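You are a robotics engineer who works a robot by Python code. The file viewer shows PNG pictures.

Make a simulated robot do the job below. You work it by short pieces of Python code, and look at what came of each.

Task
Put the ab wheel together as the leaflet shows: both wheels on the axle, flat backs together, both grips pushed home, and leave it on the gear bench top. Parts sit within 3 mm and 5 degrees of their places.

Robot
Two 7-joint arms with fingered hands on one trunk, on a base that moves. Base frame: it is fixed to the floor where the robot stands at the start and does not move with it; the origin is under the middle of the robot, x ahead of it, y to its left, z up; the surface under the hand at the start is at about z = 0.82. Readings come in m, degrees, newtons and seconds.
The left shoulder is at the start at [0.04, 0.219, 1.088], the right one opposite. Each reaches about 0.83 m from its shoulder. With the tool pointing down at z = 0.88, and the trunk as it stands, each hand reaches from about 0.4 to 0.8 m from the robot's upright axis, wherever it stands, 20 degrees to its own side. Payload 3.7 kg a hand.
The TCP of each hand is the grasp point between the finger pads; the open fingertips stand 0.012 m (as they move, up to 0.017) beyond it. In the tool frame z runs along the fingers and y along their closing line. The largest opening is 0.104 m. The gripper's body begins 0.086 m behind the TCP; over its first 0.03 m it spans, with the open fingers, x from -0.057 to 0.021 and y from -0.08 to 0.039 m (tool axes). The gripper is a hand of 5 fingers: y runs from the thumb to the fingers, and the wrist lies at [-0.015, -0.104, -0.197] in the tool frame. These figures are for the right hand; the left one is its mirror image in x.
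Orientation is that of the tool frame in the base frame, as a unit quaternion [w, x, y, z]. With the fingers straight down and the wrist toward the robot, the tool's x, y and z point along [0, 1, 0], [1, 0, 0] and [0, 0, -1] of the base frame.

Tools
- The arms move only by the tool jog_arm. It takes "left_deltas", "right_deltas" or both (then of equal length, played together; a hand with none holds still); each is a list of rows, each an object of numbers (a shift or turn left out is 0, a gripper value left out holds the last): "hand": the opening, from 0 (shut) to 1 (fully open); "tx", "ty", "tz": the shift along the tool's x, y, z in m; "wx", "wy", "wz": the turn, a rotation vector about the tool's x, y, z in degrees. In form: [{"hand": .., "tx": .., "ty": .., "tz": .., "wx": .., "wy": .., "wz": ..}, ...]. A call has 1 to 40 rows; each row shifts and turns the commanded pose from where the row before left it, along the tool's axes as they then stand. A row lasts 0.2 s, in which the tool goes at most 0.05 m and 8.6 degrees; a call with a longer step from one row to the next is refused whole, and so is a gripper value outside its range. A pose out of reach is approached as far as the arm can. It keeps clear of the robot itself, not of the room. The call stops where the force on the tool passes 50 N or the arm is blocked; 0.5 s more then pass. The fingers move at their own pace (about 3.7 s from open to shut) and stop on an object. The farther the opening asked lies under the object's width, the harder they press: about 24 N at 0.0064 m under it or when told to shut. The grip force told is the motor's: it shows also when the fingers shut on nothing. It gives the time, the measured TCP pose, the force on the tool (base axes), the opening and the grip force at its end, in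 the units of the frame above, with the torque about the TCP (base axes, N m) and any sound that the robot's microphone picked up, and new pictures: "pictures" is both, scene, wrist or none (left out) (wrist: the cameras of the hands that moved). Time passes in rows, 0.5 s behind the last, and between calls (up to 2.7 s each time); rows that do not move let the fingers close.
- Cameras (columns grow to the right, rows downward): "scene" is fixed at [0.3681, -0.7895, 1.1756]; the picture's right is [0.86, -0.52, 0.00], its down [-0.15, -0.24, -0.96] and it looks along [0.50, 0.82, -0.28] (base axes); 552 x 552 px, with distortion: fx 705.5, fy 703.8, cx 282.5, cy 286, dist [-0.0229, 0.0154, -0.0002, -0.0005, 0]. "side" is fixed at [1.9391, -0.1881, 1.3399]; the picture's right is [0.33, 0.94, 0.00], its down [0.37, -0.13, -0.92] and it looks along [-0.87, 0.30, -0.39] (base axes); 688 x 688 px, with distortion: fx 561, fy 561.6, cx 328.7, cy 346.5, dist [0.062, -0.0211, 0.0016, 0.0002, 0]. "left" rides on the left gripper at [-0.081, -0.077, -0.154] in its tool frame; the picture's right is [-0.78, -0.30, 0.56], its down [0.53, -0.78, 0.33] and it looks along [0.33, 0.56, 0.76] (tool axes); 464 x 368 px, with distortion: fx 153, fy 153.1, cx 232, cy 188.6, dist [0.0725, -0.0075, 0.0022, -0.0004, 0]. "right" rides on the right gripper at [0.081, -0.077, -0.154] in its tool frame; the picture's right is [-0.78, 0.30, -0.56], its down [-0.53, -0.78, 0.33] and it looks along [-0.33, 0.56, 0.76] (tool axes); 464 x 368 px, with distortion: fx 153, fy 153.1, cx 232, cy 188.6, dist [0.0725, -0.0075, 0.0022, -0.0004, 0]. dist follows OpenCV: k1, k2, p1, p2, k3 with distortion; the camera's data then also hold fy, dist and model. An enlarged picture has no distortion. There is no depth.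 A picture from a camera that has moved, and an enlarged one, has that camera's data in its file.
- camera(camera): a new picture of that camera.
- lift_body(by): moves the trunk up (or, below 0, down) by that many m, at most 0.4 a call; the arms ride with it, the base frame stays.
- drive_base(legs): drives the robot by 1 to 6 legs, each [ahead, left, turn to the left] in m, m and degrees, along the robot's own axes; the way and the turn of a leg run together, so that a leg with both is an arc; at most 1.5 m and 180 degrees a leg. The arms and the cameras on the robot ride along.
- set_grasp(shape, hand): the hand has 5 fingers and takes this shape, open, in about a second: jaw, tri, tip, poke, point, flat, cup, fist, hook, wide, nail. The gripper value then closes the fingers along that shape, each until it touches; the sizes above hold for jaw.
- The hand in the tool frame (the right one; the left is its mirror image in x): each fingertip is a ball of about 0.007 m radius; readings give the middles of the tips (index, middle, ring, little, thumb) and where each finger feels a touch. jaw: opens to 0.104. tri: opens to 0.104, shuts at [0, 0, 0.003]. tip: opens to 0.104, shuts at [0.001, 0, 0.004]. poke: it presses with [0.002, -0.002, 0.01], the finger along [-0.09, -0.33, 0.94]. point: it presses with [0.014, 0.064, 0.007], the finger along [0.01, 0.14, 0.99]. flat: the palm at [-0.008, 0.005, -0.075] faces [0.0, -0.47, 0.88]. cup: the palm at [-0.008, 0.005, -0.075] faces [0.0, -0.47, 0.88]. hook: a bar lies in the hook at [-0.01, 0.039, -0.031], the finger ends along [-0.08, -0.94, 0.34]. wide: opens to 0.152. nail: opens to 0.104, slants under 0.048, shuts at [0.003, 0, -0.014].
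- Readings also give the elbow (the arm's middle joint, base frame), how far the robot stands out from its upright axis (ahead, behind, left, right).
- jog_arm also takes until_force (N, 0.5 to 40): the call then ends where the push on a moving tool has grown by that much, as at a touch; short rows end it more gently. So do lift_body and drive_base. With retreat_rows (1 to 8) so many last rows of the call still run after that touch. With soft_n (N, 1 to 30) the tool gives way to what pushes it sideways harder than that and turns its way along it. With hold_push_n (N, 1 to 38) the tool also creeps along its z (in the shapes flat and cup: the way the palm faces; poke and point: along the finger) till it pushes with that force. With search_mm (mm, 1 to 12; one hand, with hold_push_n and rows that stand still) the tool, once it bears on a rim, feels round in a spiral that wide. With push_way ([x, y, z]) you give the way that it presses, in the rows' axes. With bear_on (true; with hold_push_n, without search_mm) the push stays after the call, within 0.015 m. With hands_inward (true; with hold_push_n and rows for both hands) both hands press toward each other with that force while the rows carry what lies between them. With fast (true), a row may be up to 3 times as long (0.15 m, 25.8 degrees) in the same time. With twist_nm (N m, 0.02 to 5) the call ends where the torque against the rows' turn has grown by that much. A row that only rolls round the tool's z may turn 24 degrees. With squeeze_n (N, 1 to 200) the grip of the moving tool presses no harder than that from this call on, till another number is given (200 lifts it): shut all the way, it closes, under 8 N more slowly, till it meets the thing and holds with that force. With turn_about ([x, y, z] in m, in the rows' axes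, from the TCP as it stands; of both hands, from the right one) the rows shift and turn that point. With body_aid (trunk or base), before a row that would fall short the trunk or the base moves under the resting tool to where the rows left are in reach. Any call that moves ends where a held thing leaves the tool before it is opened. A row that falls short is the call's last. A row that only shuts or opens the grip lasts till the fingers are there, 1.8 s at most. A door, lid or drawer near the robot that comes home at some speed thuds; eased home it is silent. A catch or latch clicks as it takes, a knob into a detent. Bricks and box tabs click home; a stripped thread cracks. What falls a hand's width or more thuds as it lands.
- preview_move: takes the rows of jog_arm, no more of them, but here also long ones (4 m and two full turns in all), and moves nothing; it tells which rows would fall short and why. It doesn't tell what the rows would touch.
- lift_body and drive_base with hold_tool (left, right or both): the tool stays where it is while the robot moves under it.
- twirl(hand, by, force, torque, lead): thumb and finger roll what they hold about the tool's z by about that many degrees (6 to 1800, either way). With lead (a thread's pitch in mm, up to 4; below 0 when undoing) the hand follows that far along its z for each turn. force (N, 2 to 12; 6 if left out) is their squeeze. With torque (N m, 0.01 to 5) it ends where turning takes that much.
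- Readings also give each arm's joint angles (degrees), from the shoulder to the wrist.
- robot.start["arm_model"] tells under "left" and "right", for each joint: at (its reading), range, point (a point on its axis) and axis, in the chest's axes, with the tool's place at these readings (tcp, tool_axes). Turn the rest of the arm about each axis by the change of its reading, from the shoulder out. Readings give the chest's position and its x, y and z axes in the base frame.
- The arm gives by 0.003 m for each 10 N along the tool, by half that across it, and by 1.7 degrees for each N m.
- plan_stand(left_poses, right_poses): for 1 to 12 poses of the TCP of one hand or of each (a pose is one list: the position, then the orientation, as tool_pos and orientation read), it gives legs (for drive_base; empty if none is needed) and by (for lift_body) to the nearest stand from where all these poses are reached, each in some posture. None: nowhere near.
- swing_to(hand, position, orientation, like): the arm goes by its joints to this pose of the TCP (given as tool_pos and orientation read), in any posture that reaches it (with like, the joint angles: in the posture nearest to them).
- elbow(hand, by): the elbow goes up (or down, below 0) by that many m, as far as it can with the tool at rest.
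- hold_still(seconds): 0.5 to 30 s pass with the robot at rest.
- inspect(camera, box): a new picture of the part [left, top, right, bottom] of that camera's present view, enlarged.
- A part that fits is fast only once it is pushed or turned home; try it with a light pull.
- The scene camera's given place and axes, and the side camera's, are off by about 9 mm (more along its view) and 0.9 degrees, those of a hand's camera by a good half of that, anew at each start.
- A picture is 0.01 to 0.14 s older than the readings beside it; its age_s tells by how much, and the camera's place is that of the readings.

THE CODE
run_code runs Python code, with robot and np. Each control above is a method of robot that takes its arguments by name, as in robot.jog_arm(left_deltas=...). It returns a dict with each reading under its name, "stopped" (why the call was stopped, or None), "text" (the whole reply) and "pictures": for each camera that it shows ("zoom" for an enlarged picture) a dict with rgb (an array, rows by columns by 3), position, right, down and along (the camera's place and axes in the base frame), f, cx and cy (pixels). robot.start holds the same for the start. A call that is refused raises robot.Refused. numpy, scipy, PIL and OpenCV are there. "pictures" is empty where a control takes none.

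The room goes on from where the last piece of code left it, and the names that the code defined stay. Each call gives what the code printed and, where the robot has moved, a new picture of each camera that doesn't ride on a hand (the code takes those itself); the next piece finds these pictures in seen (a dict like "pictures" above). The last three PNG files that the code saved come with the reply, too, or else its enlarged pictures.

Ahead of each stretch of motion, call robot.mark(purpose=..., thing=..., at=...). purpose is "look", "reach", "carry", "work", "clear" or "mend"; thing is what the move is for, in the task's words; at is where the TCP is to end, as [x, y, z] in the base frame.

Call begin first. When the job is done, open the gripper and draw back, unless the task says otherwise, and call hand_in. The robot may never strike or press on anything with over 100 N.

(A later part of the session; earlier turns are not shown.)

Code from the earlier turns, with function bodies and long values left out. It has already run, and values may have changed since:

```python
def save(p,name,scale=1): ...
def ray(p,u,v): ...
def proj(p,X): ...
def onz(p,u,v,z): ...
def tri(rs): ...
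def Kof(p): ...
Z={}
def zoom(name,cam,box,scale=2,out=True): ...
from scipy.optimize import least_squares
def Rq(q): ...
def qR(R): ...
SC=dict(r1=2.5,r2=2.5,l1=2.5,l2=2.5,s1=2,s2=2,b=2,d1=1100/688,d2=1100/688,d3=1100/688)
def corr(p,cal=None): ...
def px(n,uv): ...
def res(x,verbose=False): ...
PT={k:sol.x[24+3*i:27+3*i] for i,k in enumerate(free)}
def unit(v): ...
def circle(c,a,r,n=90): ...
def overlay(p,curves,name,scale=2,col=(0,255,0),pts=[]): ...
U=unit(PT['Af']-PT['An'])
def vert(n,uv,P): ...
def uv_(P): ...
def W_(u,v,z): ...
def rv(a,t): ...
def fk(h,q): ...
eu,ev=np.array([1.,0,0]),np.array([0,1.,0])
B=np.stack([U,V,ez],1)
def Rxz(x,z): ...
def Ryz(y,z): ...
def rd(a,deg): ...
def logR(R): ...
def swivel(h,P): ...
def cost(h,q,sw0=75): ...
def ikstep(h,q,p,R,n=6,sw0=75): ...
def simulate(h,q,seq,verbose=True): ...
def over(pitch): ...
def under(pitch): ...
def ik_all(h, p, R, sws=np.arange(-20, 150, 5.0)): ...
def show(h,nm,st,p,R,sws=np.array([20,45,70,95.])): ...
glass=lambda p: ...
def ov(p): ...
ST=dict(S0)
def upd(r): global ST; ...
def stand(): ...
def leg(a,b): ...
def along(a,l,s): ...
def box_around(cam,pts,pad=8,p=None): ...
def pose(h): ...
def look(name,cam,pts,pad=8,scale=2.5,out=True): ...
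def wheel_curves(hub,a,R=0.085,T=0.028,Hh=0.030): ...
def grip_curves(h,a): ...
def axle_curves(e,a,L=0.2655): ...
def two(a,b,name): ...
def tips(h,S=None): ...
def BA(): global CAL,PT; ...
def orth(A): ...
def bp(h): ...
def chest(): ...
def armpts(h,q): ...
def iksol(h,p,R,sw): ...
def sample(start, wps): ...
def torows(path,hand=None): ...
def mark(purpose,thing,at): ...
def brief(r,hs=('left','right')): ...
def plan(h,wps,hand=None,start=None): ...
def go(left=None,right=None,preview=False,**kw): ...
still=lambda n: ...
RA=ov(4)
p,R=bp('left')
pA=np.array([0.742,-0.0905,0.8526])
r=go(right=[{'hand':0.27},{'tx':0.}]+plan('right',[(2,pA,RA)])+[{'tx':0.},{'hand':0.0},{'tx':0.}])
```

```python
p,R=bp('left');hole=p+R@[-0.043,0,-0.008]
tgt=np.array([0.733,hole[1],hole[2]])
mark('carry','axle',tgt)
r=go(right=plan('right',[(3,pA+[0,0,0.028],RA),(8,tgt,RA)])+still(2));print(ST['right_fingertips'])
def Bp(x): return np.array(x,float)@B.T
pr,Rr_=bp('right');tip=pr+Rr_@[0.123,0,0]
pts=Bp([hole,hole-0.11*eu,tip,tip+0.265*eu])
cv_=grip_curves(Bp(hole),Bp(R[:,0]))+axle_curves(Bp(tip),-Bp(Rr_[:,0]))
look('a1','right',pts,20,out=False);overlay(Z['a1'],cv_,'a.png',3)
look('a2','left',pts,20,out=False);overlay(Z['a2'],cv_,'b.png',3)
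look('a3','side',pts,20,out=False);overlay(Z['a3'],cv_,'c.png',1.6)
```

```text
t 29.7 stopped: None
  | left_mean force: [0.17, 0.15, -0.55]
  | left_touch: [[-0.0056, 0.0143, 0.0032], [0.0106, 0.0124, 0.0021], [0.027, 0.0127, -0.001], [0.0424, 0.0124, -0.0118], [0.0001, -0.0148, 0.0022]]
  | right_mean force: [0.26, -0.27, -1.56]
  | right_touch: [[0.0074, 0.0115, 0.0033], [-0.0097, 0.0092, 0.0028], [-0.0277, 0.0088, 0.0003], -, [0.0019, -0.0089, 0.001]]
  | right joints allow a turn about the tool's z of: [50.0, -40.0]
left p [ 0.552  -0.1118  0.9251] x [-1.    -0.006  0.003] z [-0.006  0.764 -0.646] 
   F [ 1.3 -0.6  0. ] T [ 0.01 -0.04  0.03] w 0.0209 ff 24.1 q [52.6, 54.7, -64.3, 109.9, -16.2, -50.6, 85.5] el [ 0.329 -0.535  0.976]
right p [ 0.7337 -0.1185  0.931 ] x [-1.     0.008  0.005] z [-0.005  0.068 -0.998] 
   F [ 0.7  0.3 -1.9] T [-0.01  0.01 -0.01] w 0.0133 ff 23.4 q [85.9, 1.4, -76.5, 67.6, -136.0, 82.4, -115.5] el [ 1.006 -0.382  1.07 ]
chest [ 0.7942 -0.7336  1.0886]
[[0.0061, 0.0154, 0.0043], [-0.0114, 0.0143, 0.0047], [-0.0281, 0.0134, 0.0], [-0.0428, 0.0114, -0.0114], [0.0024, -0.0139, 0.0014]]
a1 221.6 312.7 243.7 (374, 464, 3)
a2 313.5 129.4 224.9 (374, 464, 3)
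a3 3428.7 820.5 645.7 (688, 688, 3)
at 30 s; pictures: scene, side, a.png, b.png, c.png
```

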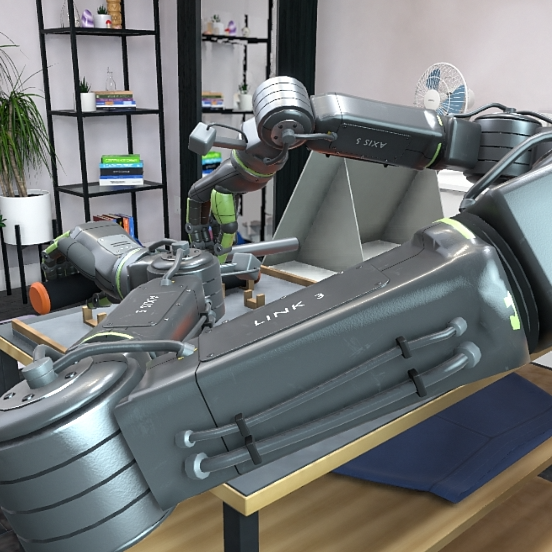

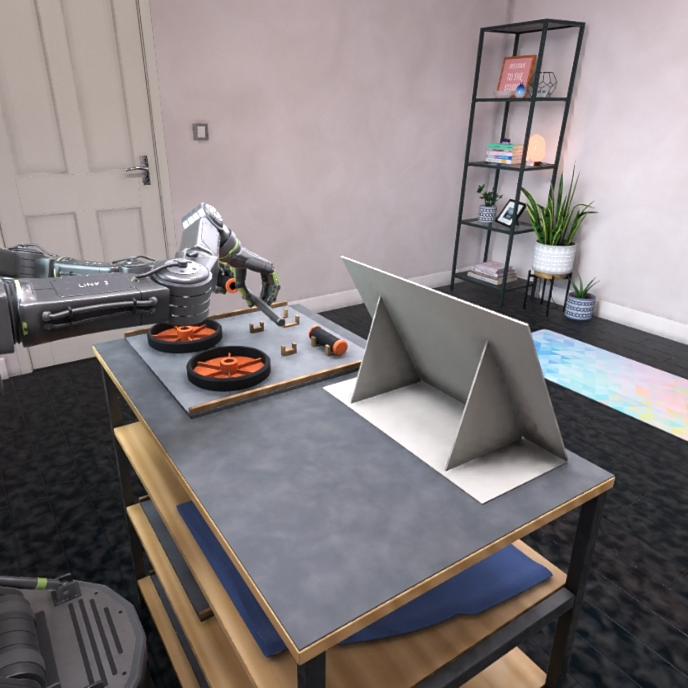

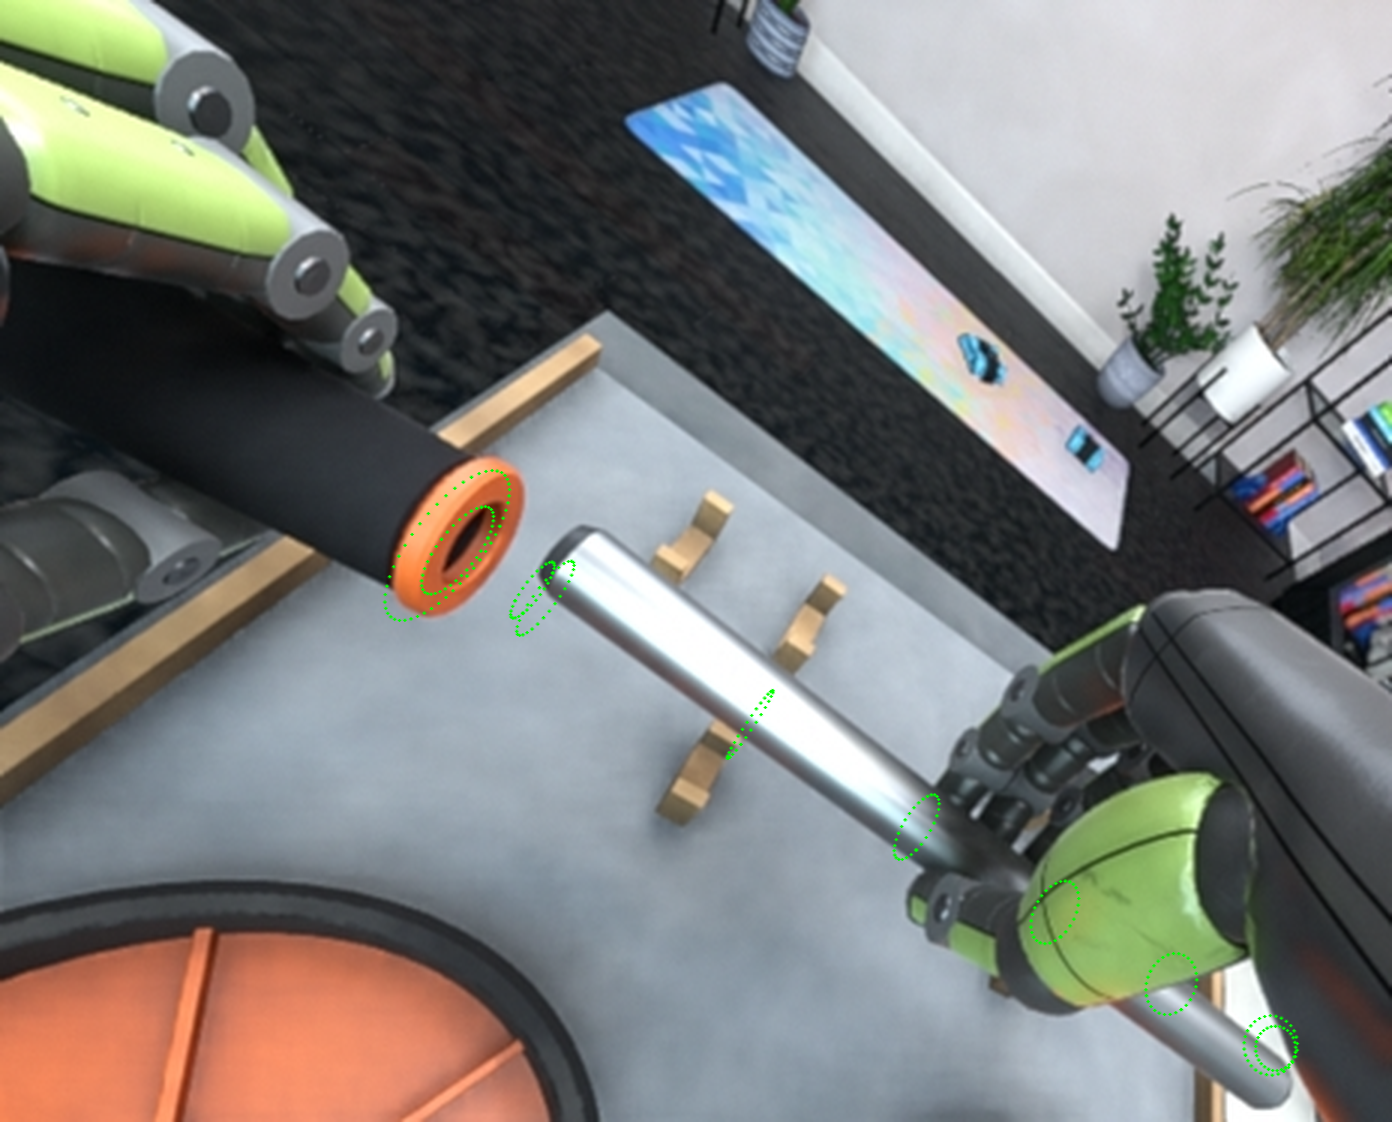

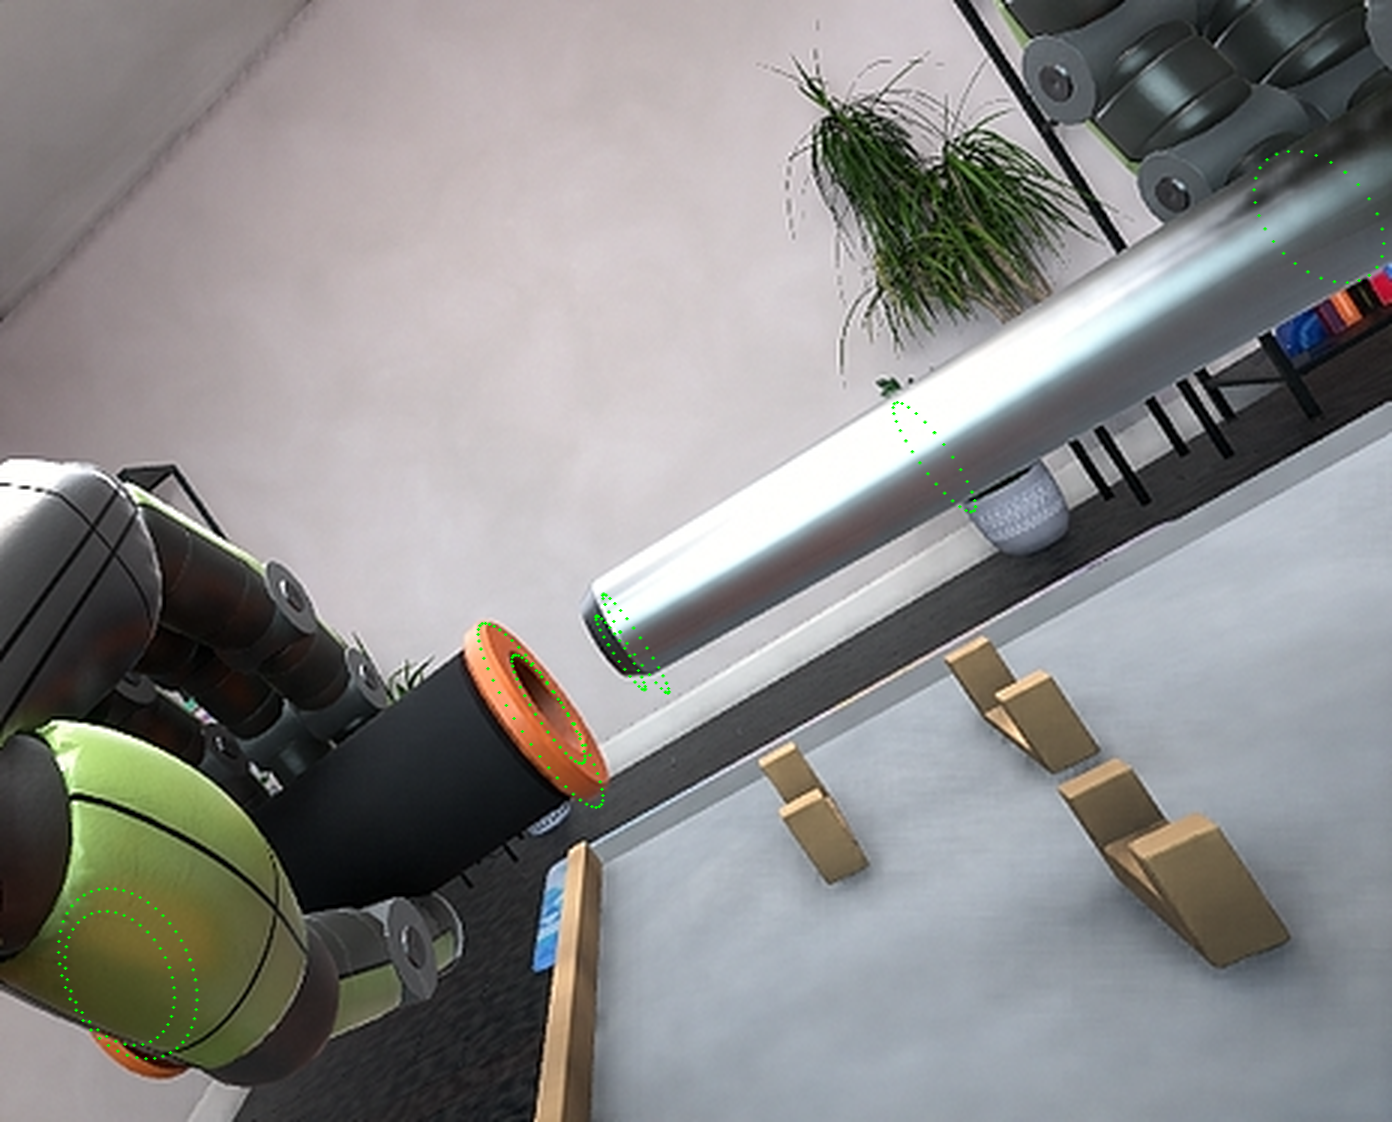

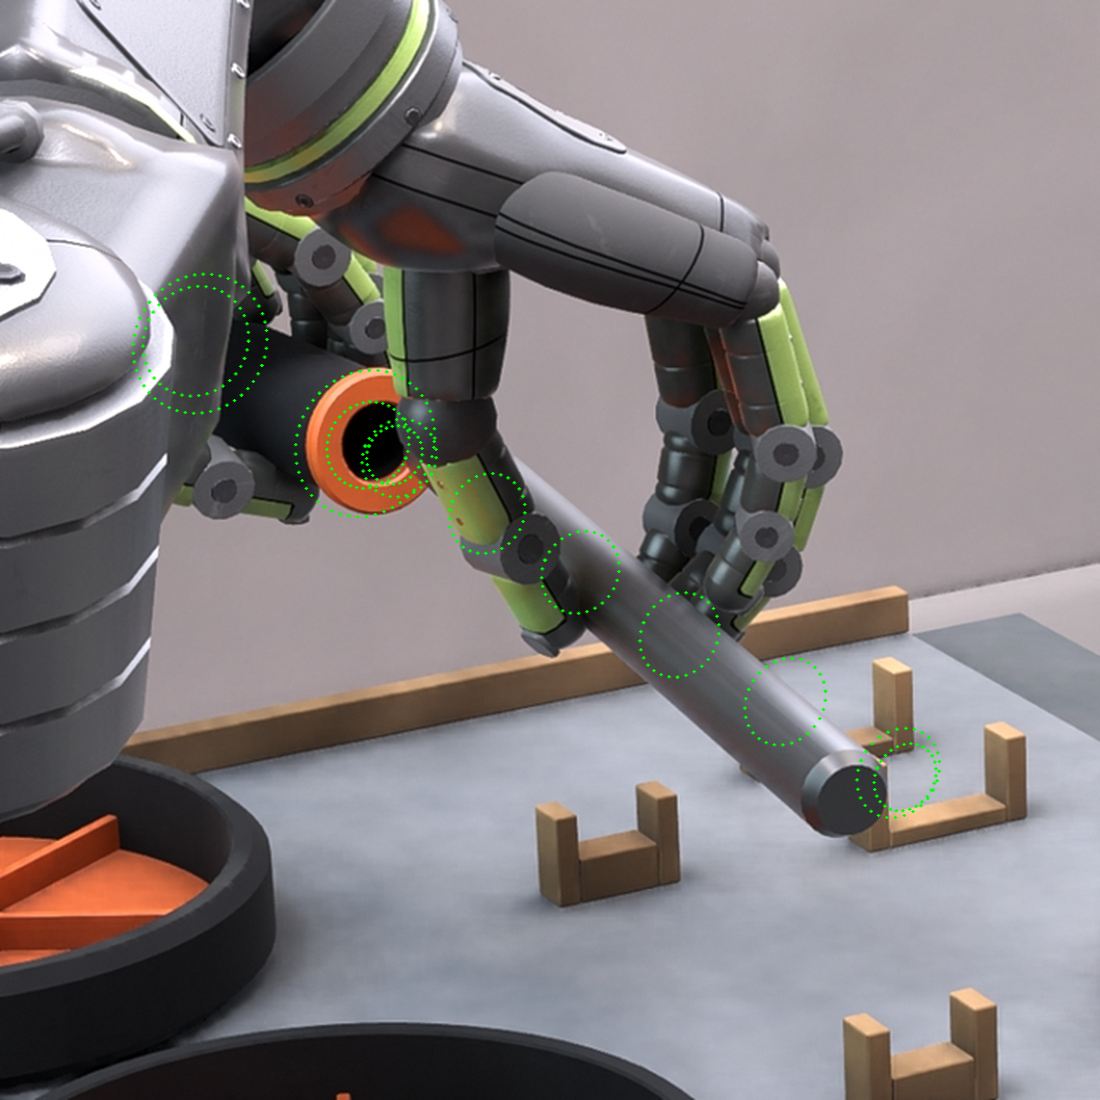

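```python
from scipy.ndimage import map_coordinates,gaussian_filter
def cb(n):
    q=corr(Z[n]);q=dict(q)
    for k in('position','right','down','along'): q[k]=B.T@q[k]
    return q
def bray(n,uv,sc=None): return ray(cb(n),*((np.array(uv,float)+0.5)/(sc or SC[n])-0.5))
def sil(n,e,a,r,ss):
    o=cb(n)['position'];d=o-e;d=d-(d@a)*a;D=np.linalg.norm(d);d/=D;t=np.cross(a,d);c=r/D;s=np.sqrt(1-c*c)
    return [e+np.outer(ss,a)+r*(c*d+sg*s*t) for sg in(1,-1)]
def snap(n,uv,nrm,w):
    im=Z[n].get('sm')
    if im is None: im=Z[n]['sm']=gaussian_filter(np.sqrt(Z[n]['rgb'].astype(float)),(0.8,0.8,0))
    ts=np.arange(-w,w+.01,.25);P=uv[None]+ts[:,None]*nrm[None]
    if P.min()<1 or P[:,0].max()>im.shape[1]-2 or P[:,1].max()>im.shape[0]-2: return None
    v=np.stack([map_coordinates(im[...,c],[P[:,1],P[:,0]],order=1) for c in range(3)],1)
    g=np.linalg.norm(v[4:]-v[:-4],axis=1);i=g.argmax()
    if g[i]<0.4 or i in(0,len(g)-1): return None
    return P[i+2]
def edge_rays(n,e,a,r,s0,s1,w=4,sides=(0,1),N=16):
    q=cb(n);out=[]
    for k,S in enumerate(sil(n,e,a,r,np.linspace(s0,s1,N))):
        if k not in sides: continue
        uv=proj(q,S);t=unit(uv[-1]-uv[0]);nr=np.array([-t[1],t[0]])
        for x in uv:
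            y=snap(n,x,nr,w)
            if y is not None: out.append(ray(q,*y)+(r,))
    return out
def fit_axis(e,a,points,edges=[],iters=2,w=4,circles=[]):
    # points: (ray, s); edges: (picture, r, s0, s1[,sides]); circles: (ray, s, r)
    e=np.array(e,float);a=unit(a);ER=[]
    for it in range(iters+1 if edges else 1):
        b1=unit(np.cross(a,[.3,.5,.8]));b2=np.cross(a,b1)
        def res(x):
            E=e+x[:3];A=unit(a+x[3]*b1+x[4]*b2);r=list(x[:3]/0.02)+list(x[3:]/0.2)
            for (o,d),s in points: r+=list(np.cross(E+s*A-o,d)/0.0003)
            for o,d,rr in ER: r.append((abs((E-o)@unit(np.cross(A,d)))-rr)/0.0004)
            for (o,d),s,rr in circles:
                C=circle(E+s*A,A,rr,720);r.append(np.linalg.norm(np.cross(C-o,d),axis=1).min()/0.0004)
            return np.array(r)
        so=least_squares(res,np.zeros(5),loss='cauchy' if ER else 'linear',f_scale=1.5,x_scale=0.001)
        e=e+so.x[:3];a=unit(a+so.x[3]*b1+so.x[4]*b2)
        nE=len(ER)
        if it<iters: ER=sum([edge_rays(g[0],e,a,g[1],g[2],g[3],w if it==0 else 2.5,*g[4:]) for g in edges],[])
    f=so.fun[5:];print('point res mm',(np.linalg.norm(f[:3*len(points)].reshape(-1,3),axis=1)*0.3).round(2),'edges',nE,'med mm',np.median(np.abs(f[3*len(points):]))*0.4 if len(f)>3*len(points) else None)
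    return e,a
SC.update(a1=3,a2=3,a3=1100/688)
eA,aA=fit_axis(tip,eu,[(bray('a1',(562,551)),0),(bray('a2',(606,640)),0),(bray('a3',(851,800)),0.2655)],[('a1',0.01,0.006,0.10),('a2',0.01,0.006,0.10),('a3',0.01,0.19,0.255)])
print('axle',eA,aA)
eG,aG=fit_axis(hole,-eu,[(bray('a1',(471,541)),0),(bray('a2',(548,703)),0),(bray('a3',(378,442)),0)],[('a1',0.016,0.008,0.03),('a2',0.016,0.008,0.035)],w=5)
print('grip',eG,aG)
look('a4','scene',Bp([eG,eG+0.11*aG]),25,out=False)
cv_=grip_curves(Bp(eG),Bp(aG))+axle_curves(Bp(eA),Bp(aA))
overlay(Z['a4'],cv_,'c.png',1.6);SC['a4']=883/552
overlay(Z['a1'],cv_+[Bp(s) for s in sil('a1',eG,aG,0.016,np.linspace(0,0.1,40))],'a.png',3)
```

```text
point res mm [0.32 1.22 0.19] edges 79 med mm 0.16855082271643484
axle [ 0.6094 -0.105   0.9329] [ 0.9948 -0.0987 -0.0254]
point res mm [0.39 0.43 0.29] edges 61 med mm 0.4387066449377808
grip [ 0.5951 -0.1146  0.9306] [-0.9974 -0.0667 -0.0271]
a4 2893.0 1116.0 277.8 (552, 552, 3)
at 30 s; pictures: c.png, a.png
```

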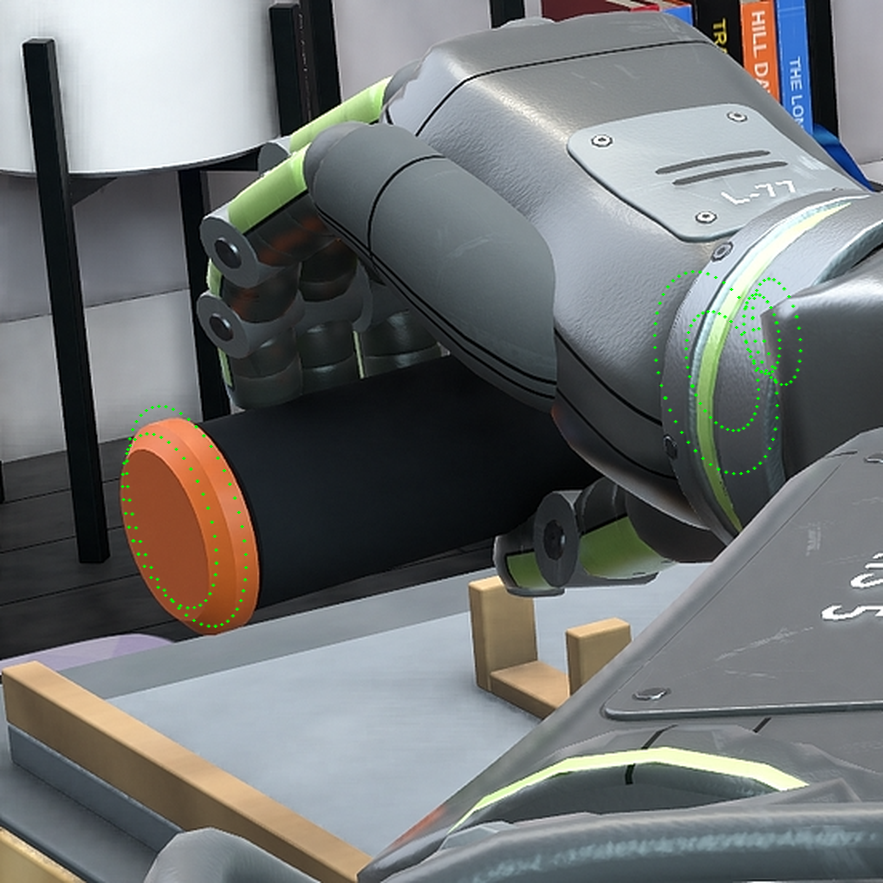

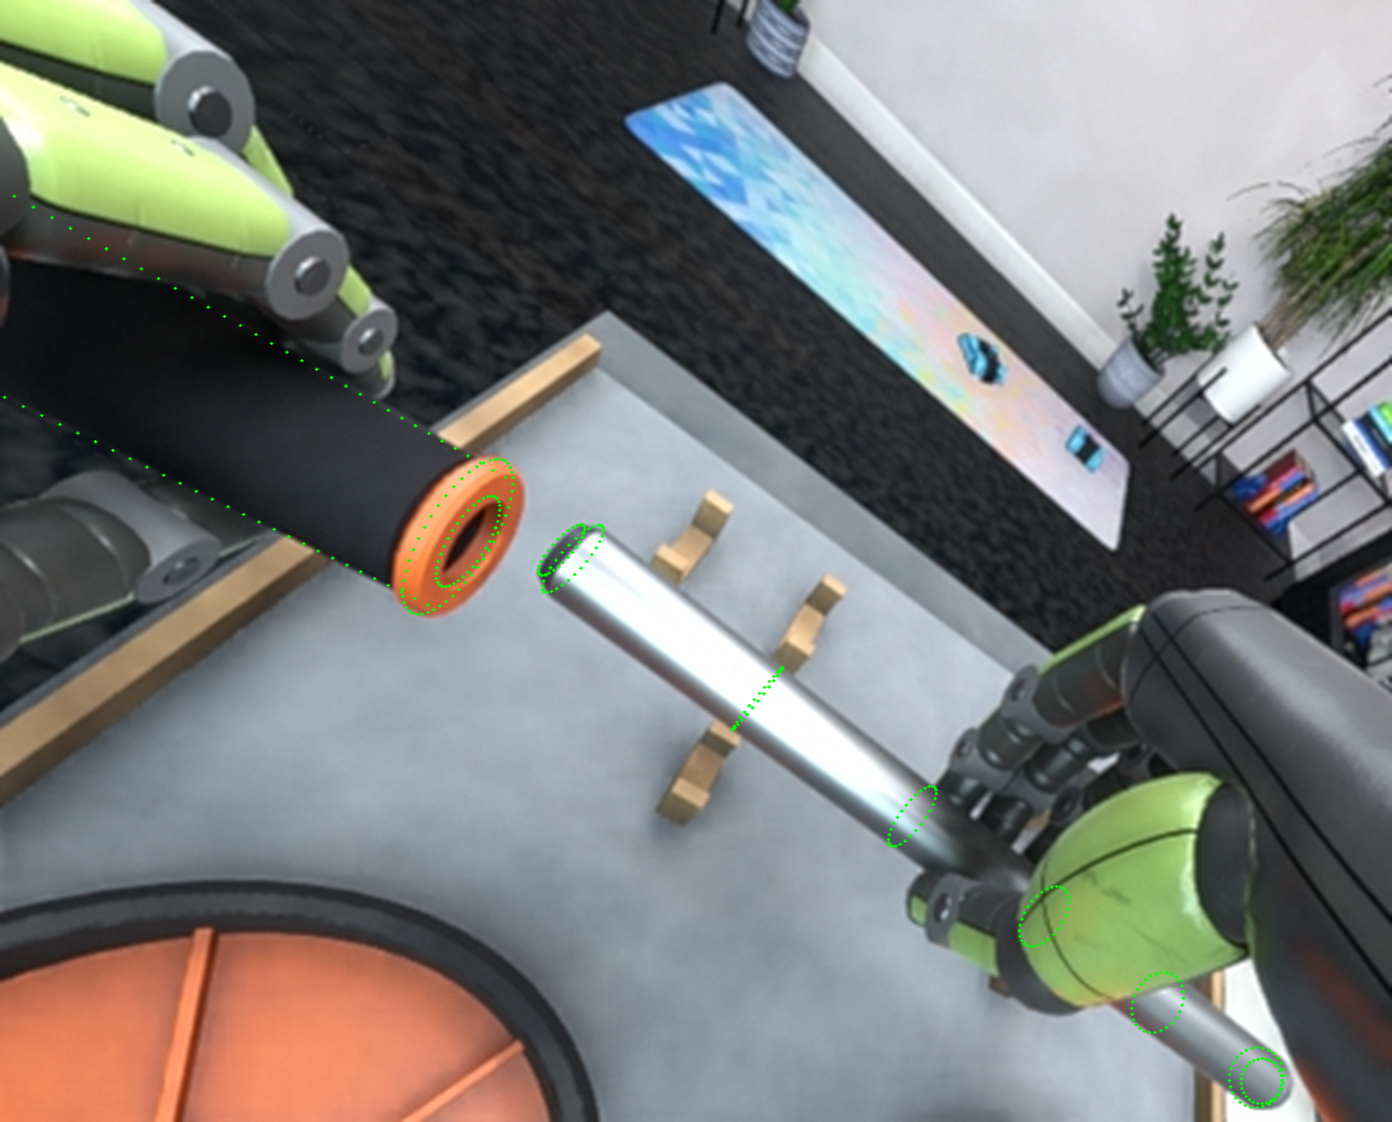

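```python
eG,aG=fit_axis(eG,aG,[(bray('a1',(471,541)),0),(bray('a2',(548,703)),0),(bray('a3',(378,442)),0),(bray('a4',(165,528)),0.11)],circles=[(bray('a2',(150,1076)),0.105,0.019)]);print(eG,aG)
eG,aG=fit_axis(eG,aG,[(bray('a1',(471,541)),0),(bray('a2',(548,703)),0),(bray('a3',(378,442)),0),(bray('a4',(165,528)),0.11)],[('a1',0.0162,0.008,0.06,(0,1)),('a2',0.0162,0.008,0.035),('a4',0.0162,0.07,0.1)],w=3,circles=[(bray('a2',(150,1076)),0.105,0.019)]);print(eG,aG)
def intool(h,e,a): p,R=bp(h);return R.T@(e-p),R.T@a
def rot_to(a,b):
    c=np.cross(a,b);s=np.linalg.norm(c)
    return np.eye(3) if s<1e-9 else rv(c,np.arctan2(s,a@b))
def place(T,R,e,a):
    R2=rot_to(R@T[1],unit(a))@R;return np.array(e)-R2@T[0],R2
TG=intool('left',eG,aG);TA=intool('right',eA,aA);print(TG,TA)
H0=np.array([0.60,-0.117,0.930])
pl,Rl=place(TG,bp('left')[1],H0,-eu);pr,Rr_=place(TA,bp('right')[1],H0+0.004*eu,eu)
mark('carry','axle to the first grip',pr)
r=go(plan('left',[(4,pl,Rl)]),plan('right',[(4,pr,Rr_)]))
def now(h,T): p,R=bp(h);return p+R@T[0],R@T[1]
eG,aG=now('left',TG);eA,aA=now('right',TA);print(eG,aG,eA,aA)
pts=Bp([eG-0.04*eu,eA+0.05*eu])
cv_=grip_curves(Bp(eG),Bp(aG))+axle_curves(Bp(eA),Bp(aA))
look('a1','right',pts,10,out=False);overlay(Z['a1'],cv_,'t1.png',2)
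look('a2','left',pts,10,out=False);overlay(Z['a2'],cv_,'t2.png',2)
```

```text
point res mm [0.5  0.14 0.25 0.17] edges 0 med mm 0.29054928677258546
[ 0.5947 -0.1144  0.9302] [-0.9973 -0.0631 -0.0374]
point res mm [0.26 0.71 0.49 0.7 ] edges 69 med mm 0.3087978960350114
[ 0.5952 -0.1147  0.9308] [-0.9976 -0.0449 -0.0536]
(array([-0.0432,  0.0024, -0.0062]), array([ 0.9976, -0.0685,  0.0067])) (array([ 0.1244,  0.0125, -0.0004]), array([-0.9957, -0.0915,  0.014 ]))
t 30.8 stopped: None
  | left_touch: [[-0.0063, 0.0136, 0.0036], [0.0112, 0.0139, 0.0024], [0.027, 0.0129, -0.001], [0.0431, 0.0121, -0.0109], [0.0001, -0.0146, 0.0017]]
  | right_touch: [[0.0067, 0.0099, 0.0027], [-0.01, 0.0088, 0.0028], [-0.0277, 0.008, -0.0005], -, [0.0012, -0.0088, 0.001]]
  | left joints allow a turn about the tool's z of: [310.0, -210.0]
  | right joints allow a turn about the tool's z of: [50.0, -40.0]
left p [ 0.5578 -0.1125  0.9258] x [-0.998  0.034  0.053] z [-0.008  0.769 -0.64 ] 
   F [-0.4  0.1 -1.5] T [ 0.02 -0.   -0.01] w 0.0209 ff 23.6 q [53.3, 55.1, -65.1, 109.8, -16.6, -48.2, 83.3] el [ 0.328 -0.535  0.979]
right p [ 0.7284 -0.1157  0.9313] x [-0.995 -0.091 -0.026] z [ 0.02   0.072 -0.997] 
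   F [-0.1 -0.3 -1.4] T [0.02 0.01 0.01] w 0.0129 ff 24.1 q [86.2, 1.3, -76.9, 66.8, -134.4, 79.6, -121.4] el [ 1.    -0.381  1.073]
chest [ 0.794  -0.7337  1.0886]
[ 0.6011 -0.1172  0.9294] [-1.     -0.0045 -0.0039] [ 0.6034 -0.1147  0.9293] [1.     0.0008 0.0058]
a1 671.4 622.4 378.3 (374, 464, 3)
a2 800.3 62.7 195.3 (374, 464, 3)
at 31 s; pictures: scene, side, t1.png, t2.png
```

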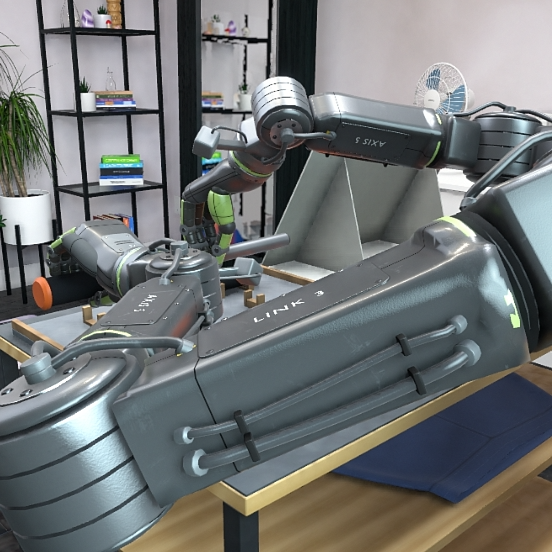

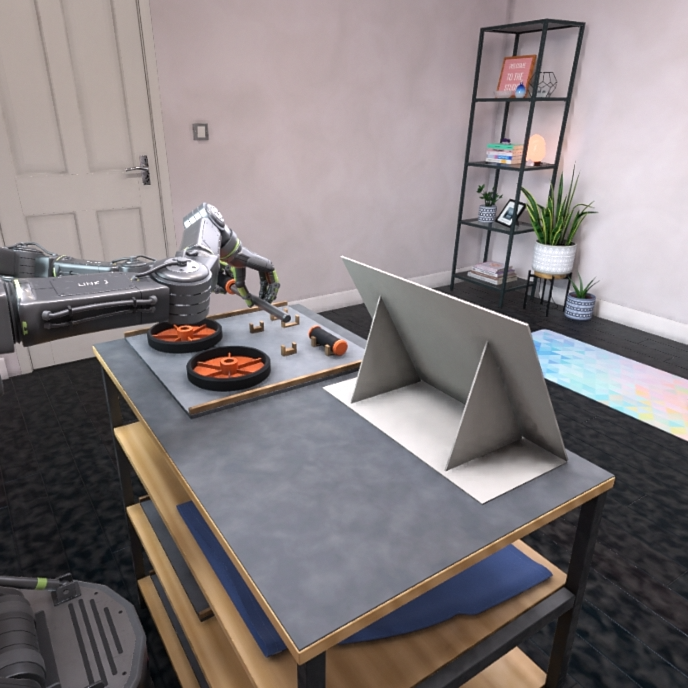

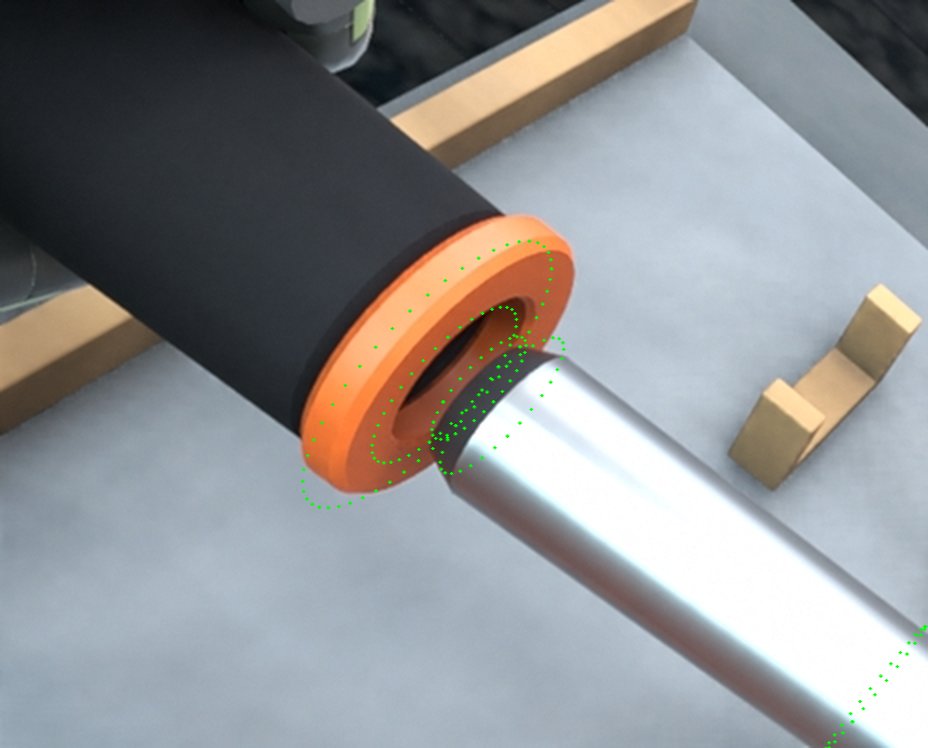

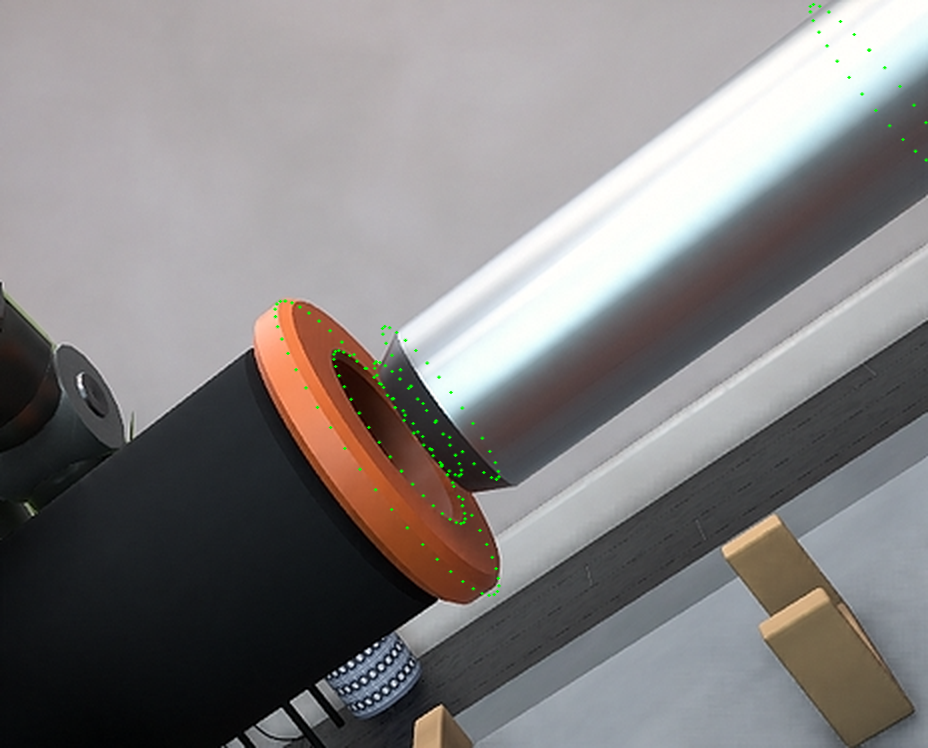

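```python
def lin(h,ds):
    R=bp(h)[1]
    return [dict(zip(('tx','ty','tz'),[round(float(x),6) for x in R.T@np.array(d,float)])) for d in ds]
rows=lin('left',[[0.002,-0.0012,-0.0006]]+[[0.005,0,0]]*21+[[0.002,0,0]])
go(left=rows,preview=True)
mark('work','first grip onto the axle',bp('left')[0]+0.108*eu)
r=go(left=rows,until_force=14)
def joincheck():
    global eG,aG,eA,aA
    eG,aG=now('left',TG);eA,aA=now('right',TA);print(eG,aG,eA,aA,'depth',(eG-eA)[0])
    pts=Bp([eG-0.11*eu,eA+0.265*eu]);cv_=grip_curves(Bp(eG),Bp(aG))+axle_curves(Bp(eA),Bp(aA))
    look('a1','right',pts,20,out=False);overlay(Z['a1'],cv_,'t1.png',2.5)
    look('a2','left',pts,20,out=False);overlay(Z['a2'],cv_,'t2.png',2.5)
    look('a4','scene',pts,20,out=False);overlay(Z['a4'],cv_,'t3.png',2.5)
joincheck()
```

```text
every row is in reach
left fingertips at the last pose, as now bent (base frame): [[0.679, 0.063, 0.936], [0.662, 0.059, 0.937], [0.646, 0.053, 0.941], [0.634, 0.04, 0.948], [0.676, 0.037, 0.908]]
t 35.9 stopped: None
  | left_touch: [[-0.0059, 0.0139, 0.0034], [0.0111, 0.0129, 0.0024], [0.0266, 0.013, -0.0008], [0.0431, 0.0105, -0.0106], [-0.0004, -0.0154, 0.0015]]
  | right_touch: [[0.0038, 0.0106, 0.0031], [-0.0105, 0.0092, 0.0031], [-0.0263, 0.0082, -0.0008], -, [-0.0012, -0.0108, 0.0019]]
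  | left joints allow a turn about the tool's z of: [90.0, -90.0]
left p [ 0.6657 -0.1126  0.9257] x [-0.998  0.03   0.055] z [-0.012  0.768 -0.64 ] 
   F [-2.6 -0.6  0. ] T [-0.05 -0.06  0.1 ] w 0.0209 ff 23.5 q [55.1, 38.3, -67.9, 108.9, -18.9, -62.6, 77.3] el [ 0.397 -0.482  0.944]
right p [ 0.7292 -0.118   0.9295] x [-0.996 -0.087 -0.027] z [ 0.021  0.072 -0.997] 
   F [ 3.1  0.8 -2. ] T [-0.01  0.01 -0.08] w 0.0126 ff 24.4 q [86.2, 1.4, -77.0, 67.0, -134.6, 79.9, -121.1] el [ 1.    -0.381  1.073]
chest [ 0.7946 -0.7334  1.0884]
[ 0.7091 -0.1171  0.9292] [-1.     -0.0085 -0.0021] [ 0.6042 -0.1165  0.9274] [ 1.     -0.0028  0.0064] depth 0.10488358530552544
a1 344.7 252.4 152.6 (374, 464, 3)
a2 263.3 105.1 243.3 (374, 464, 3)
a4 1926.3 487.8 352.6 (552, 552, 3)
at 36 s; pictures: scene, side, t1.png, t2.png, t3.png
```

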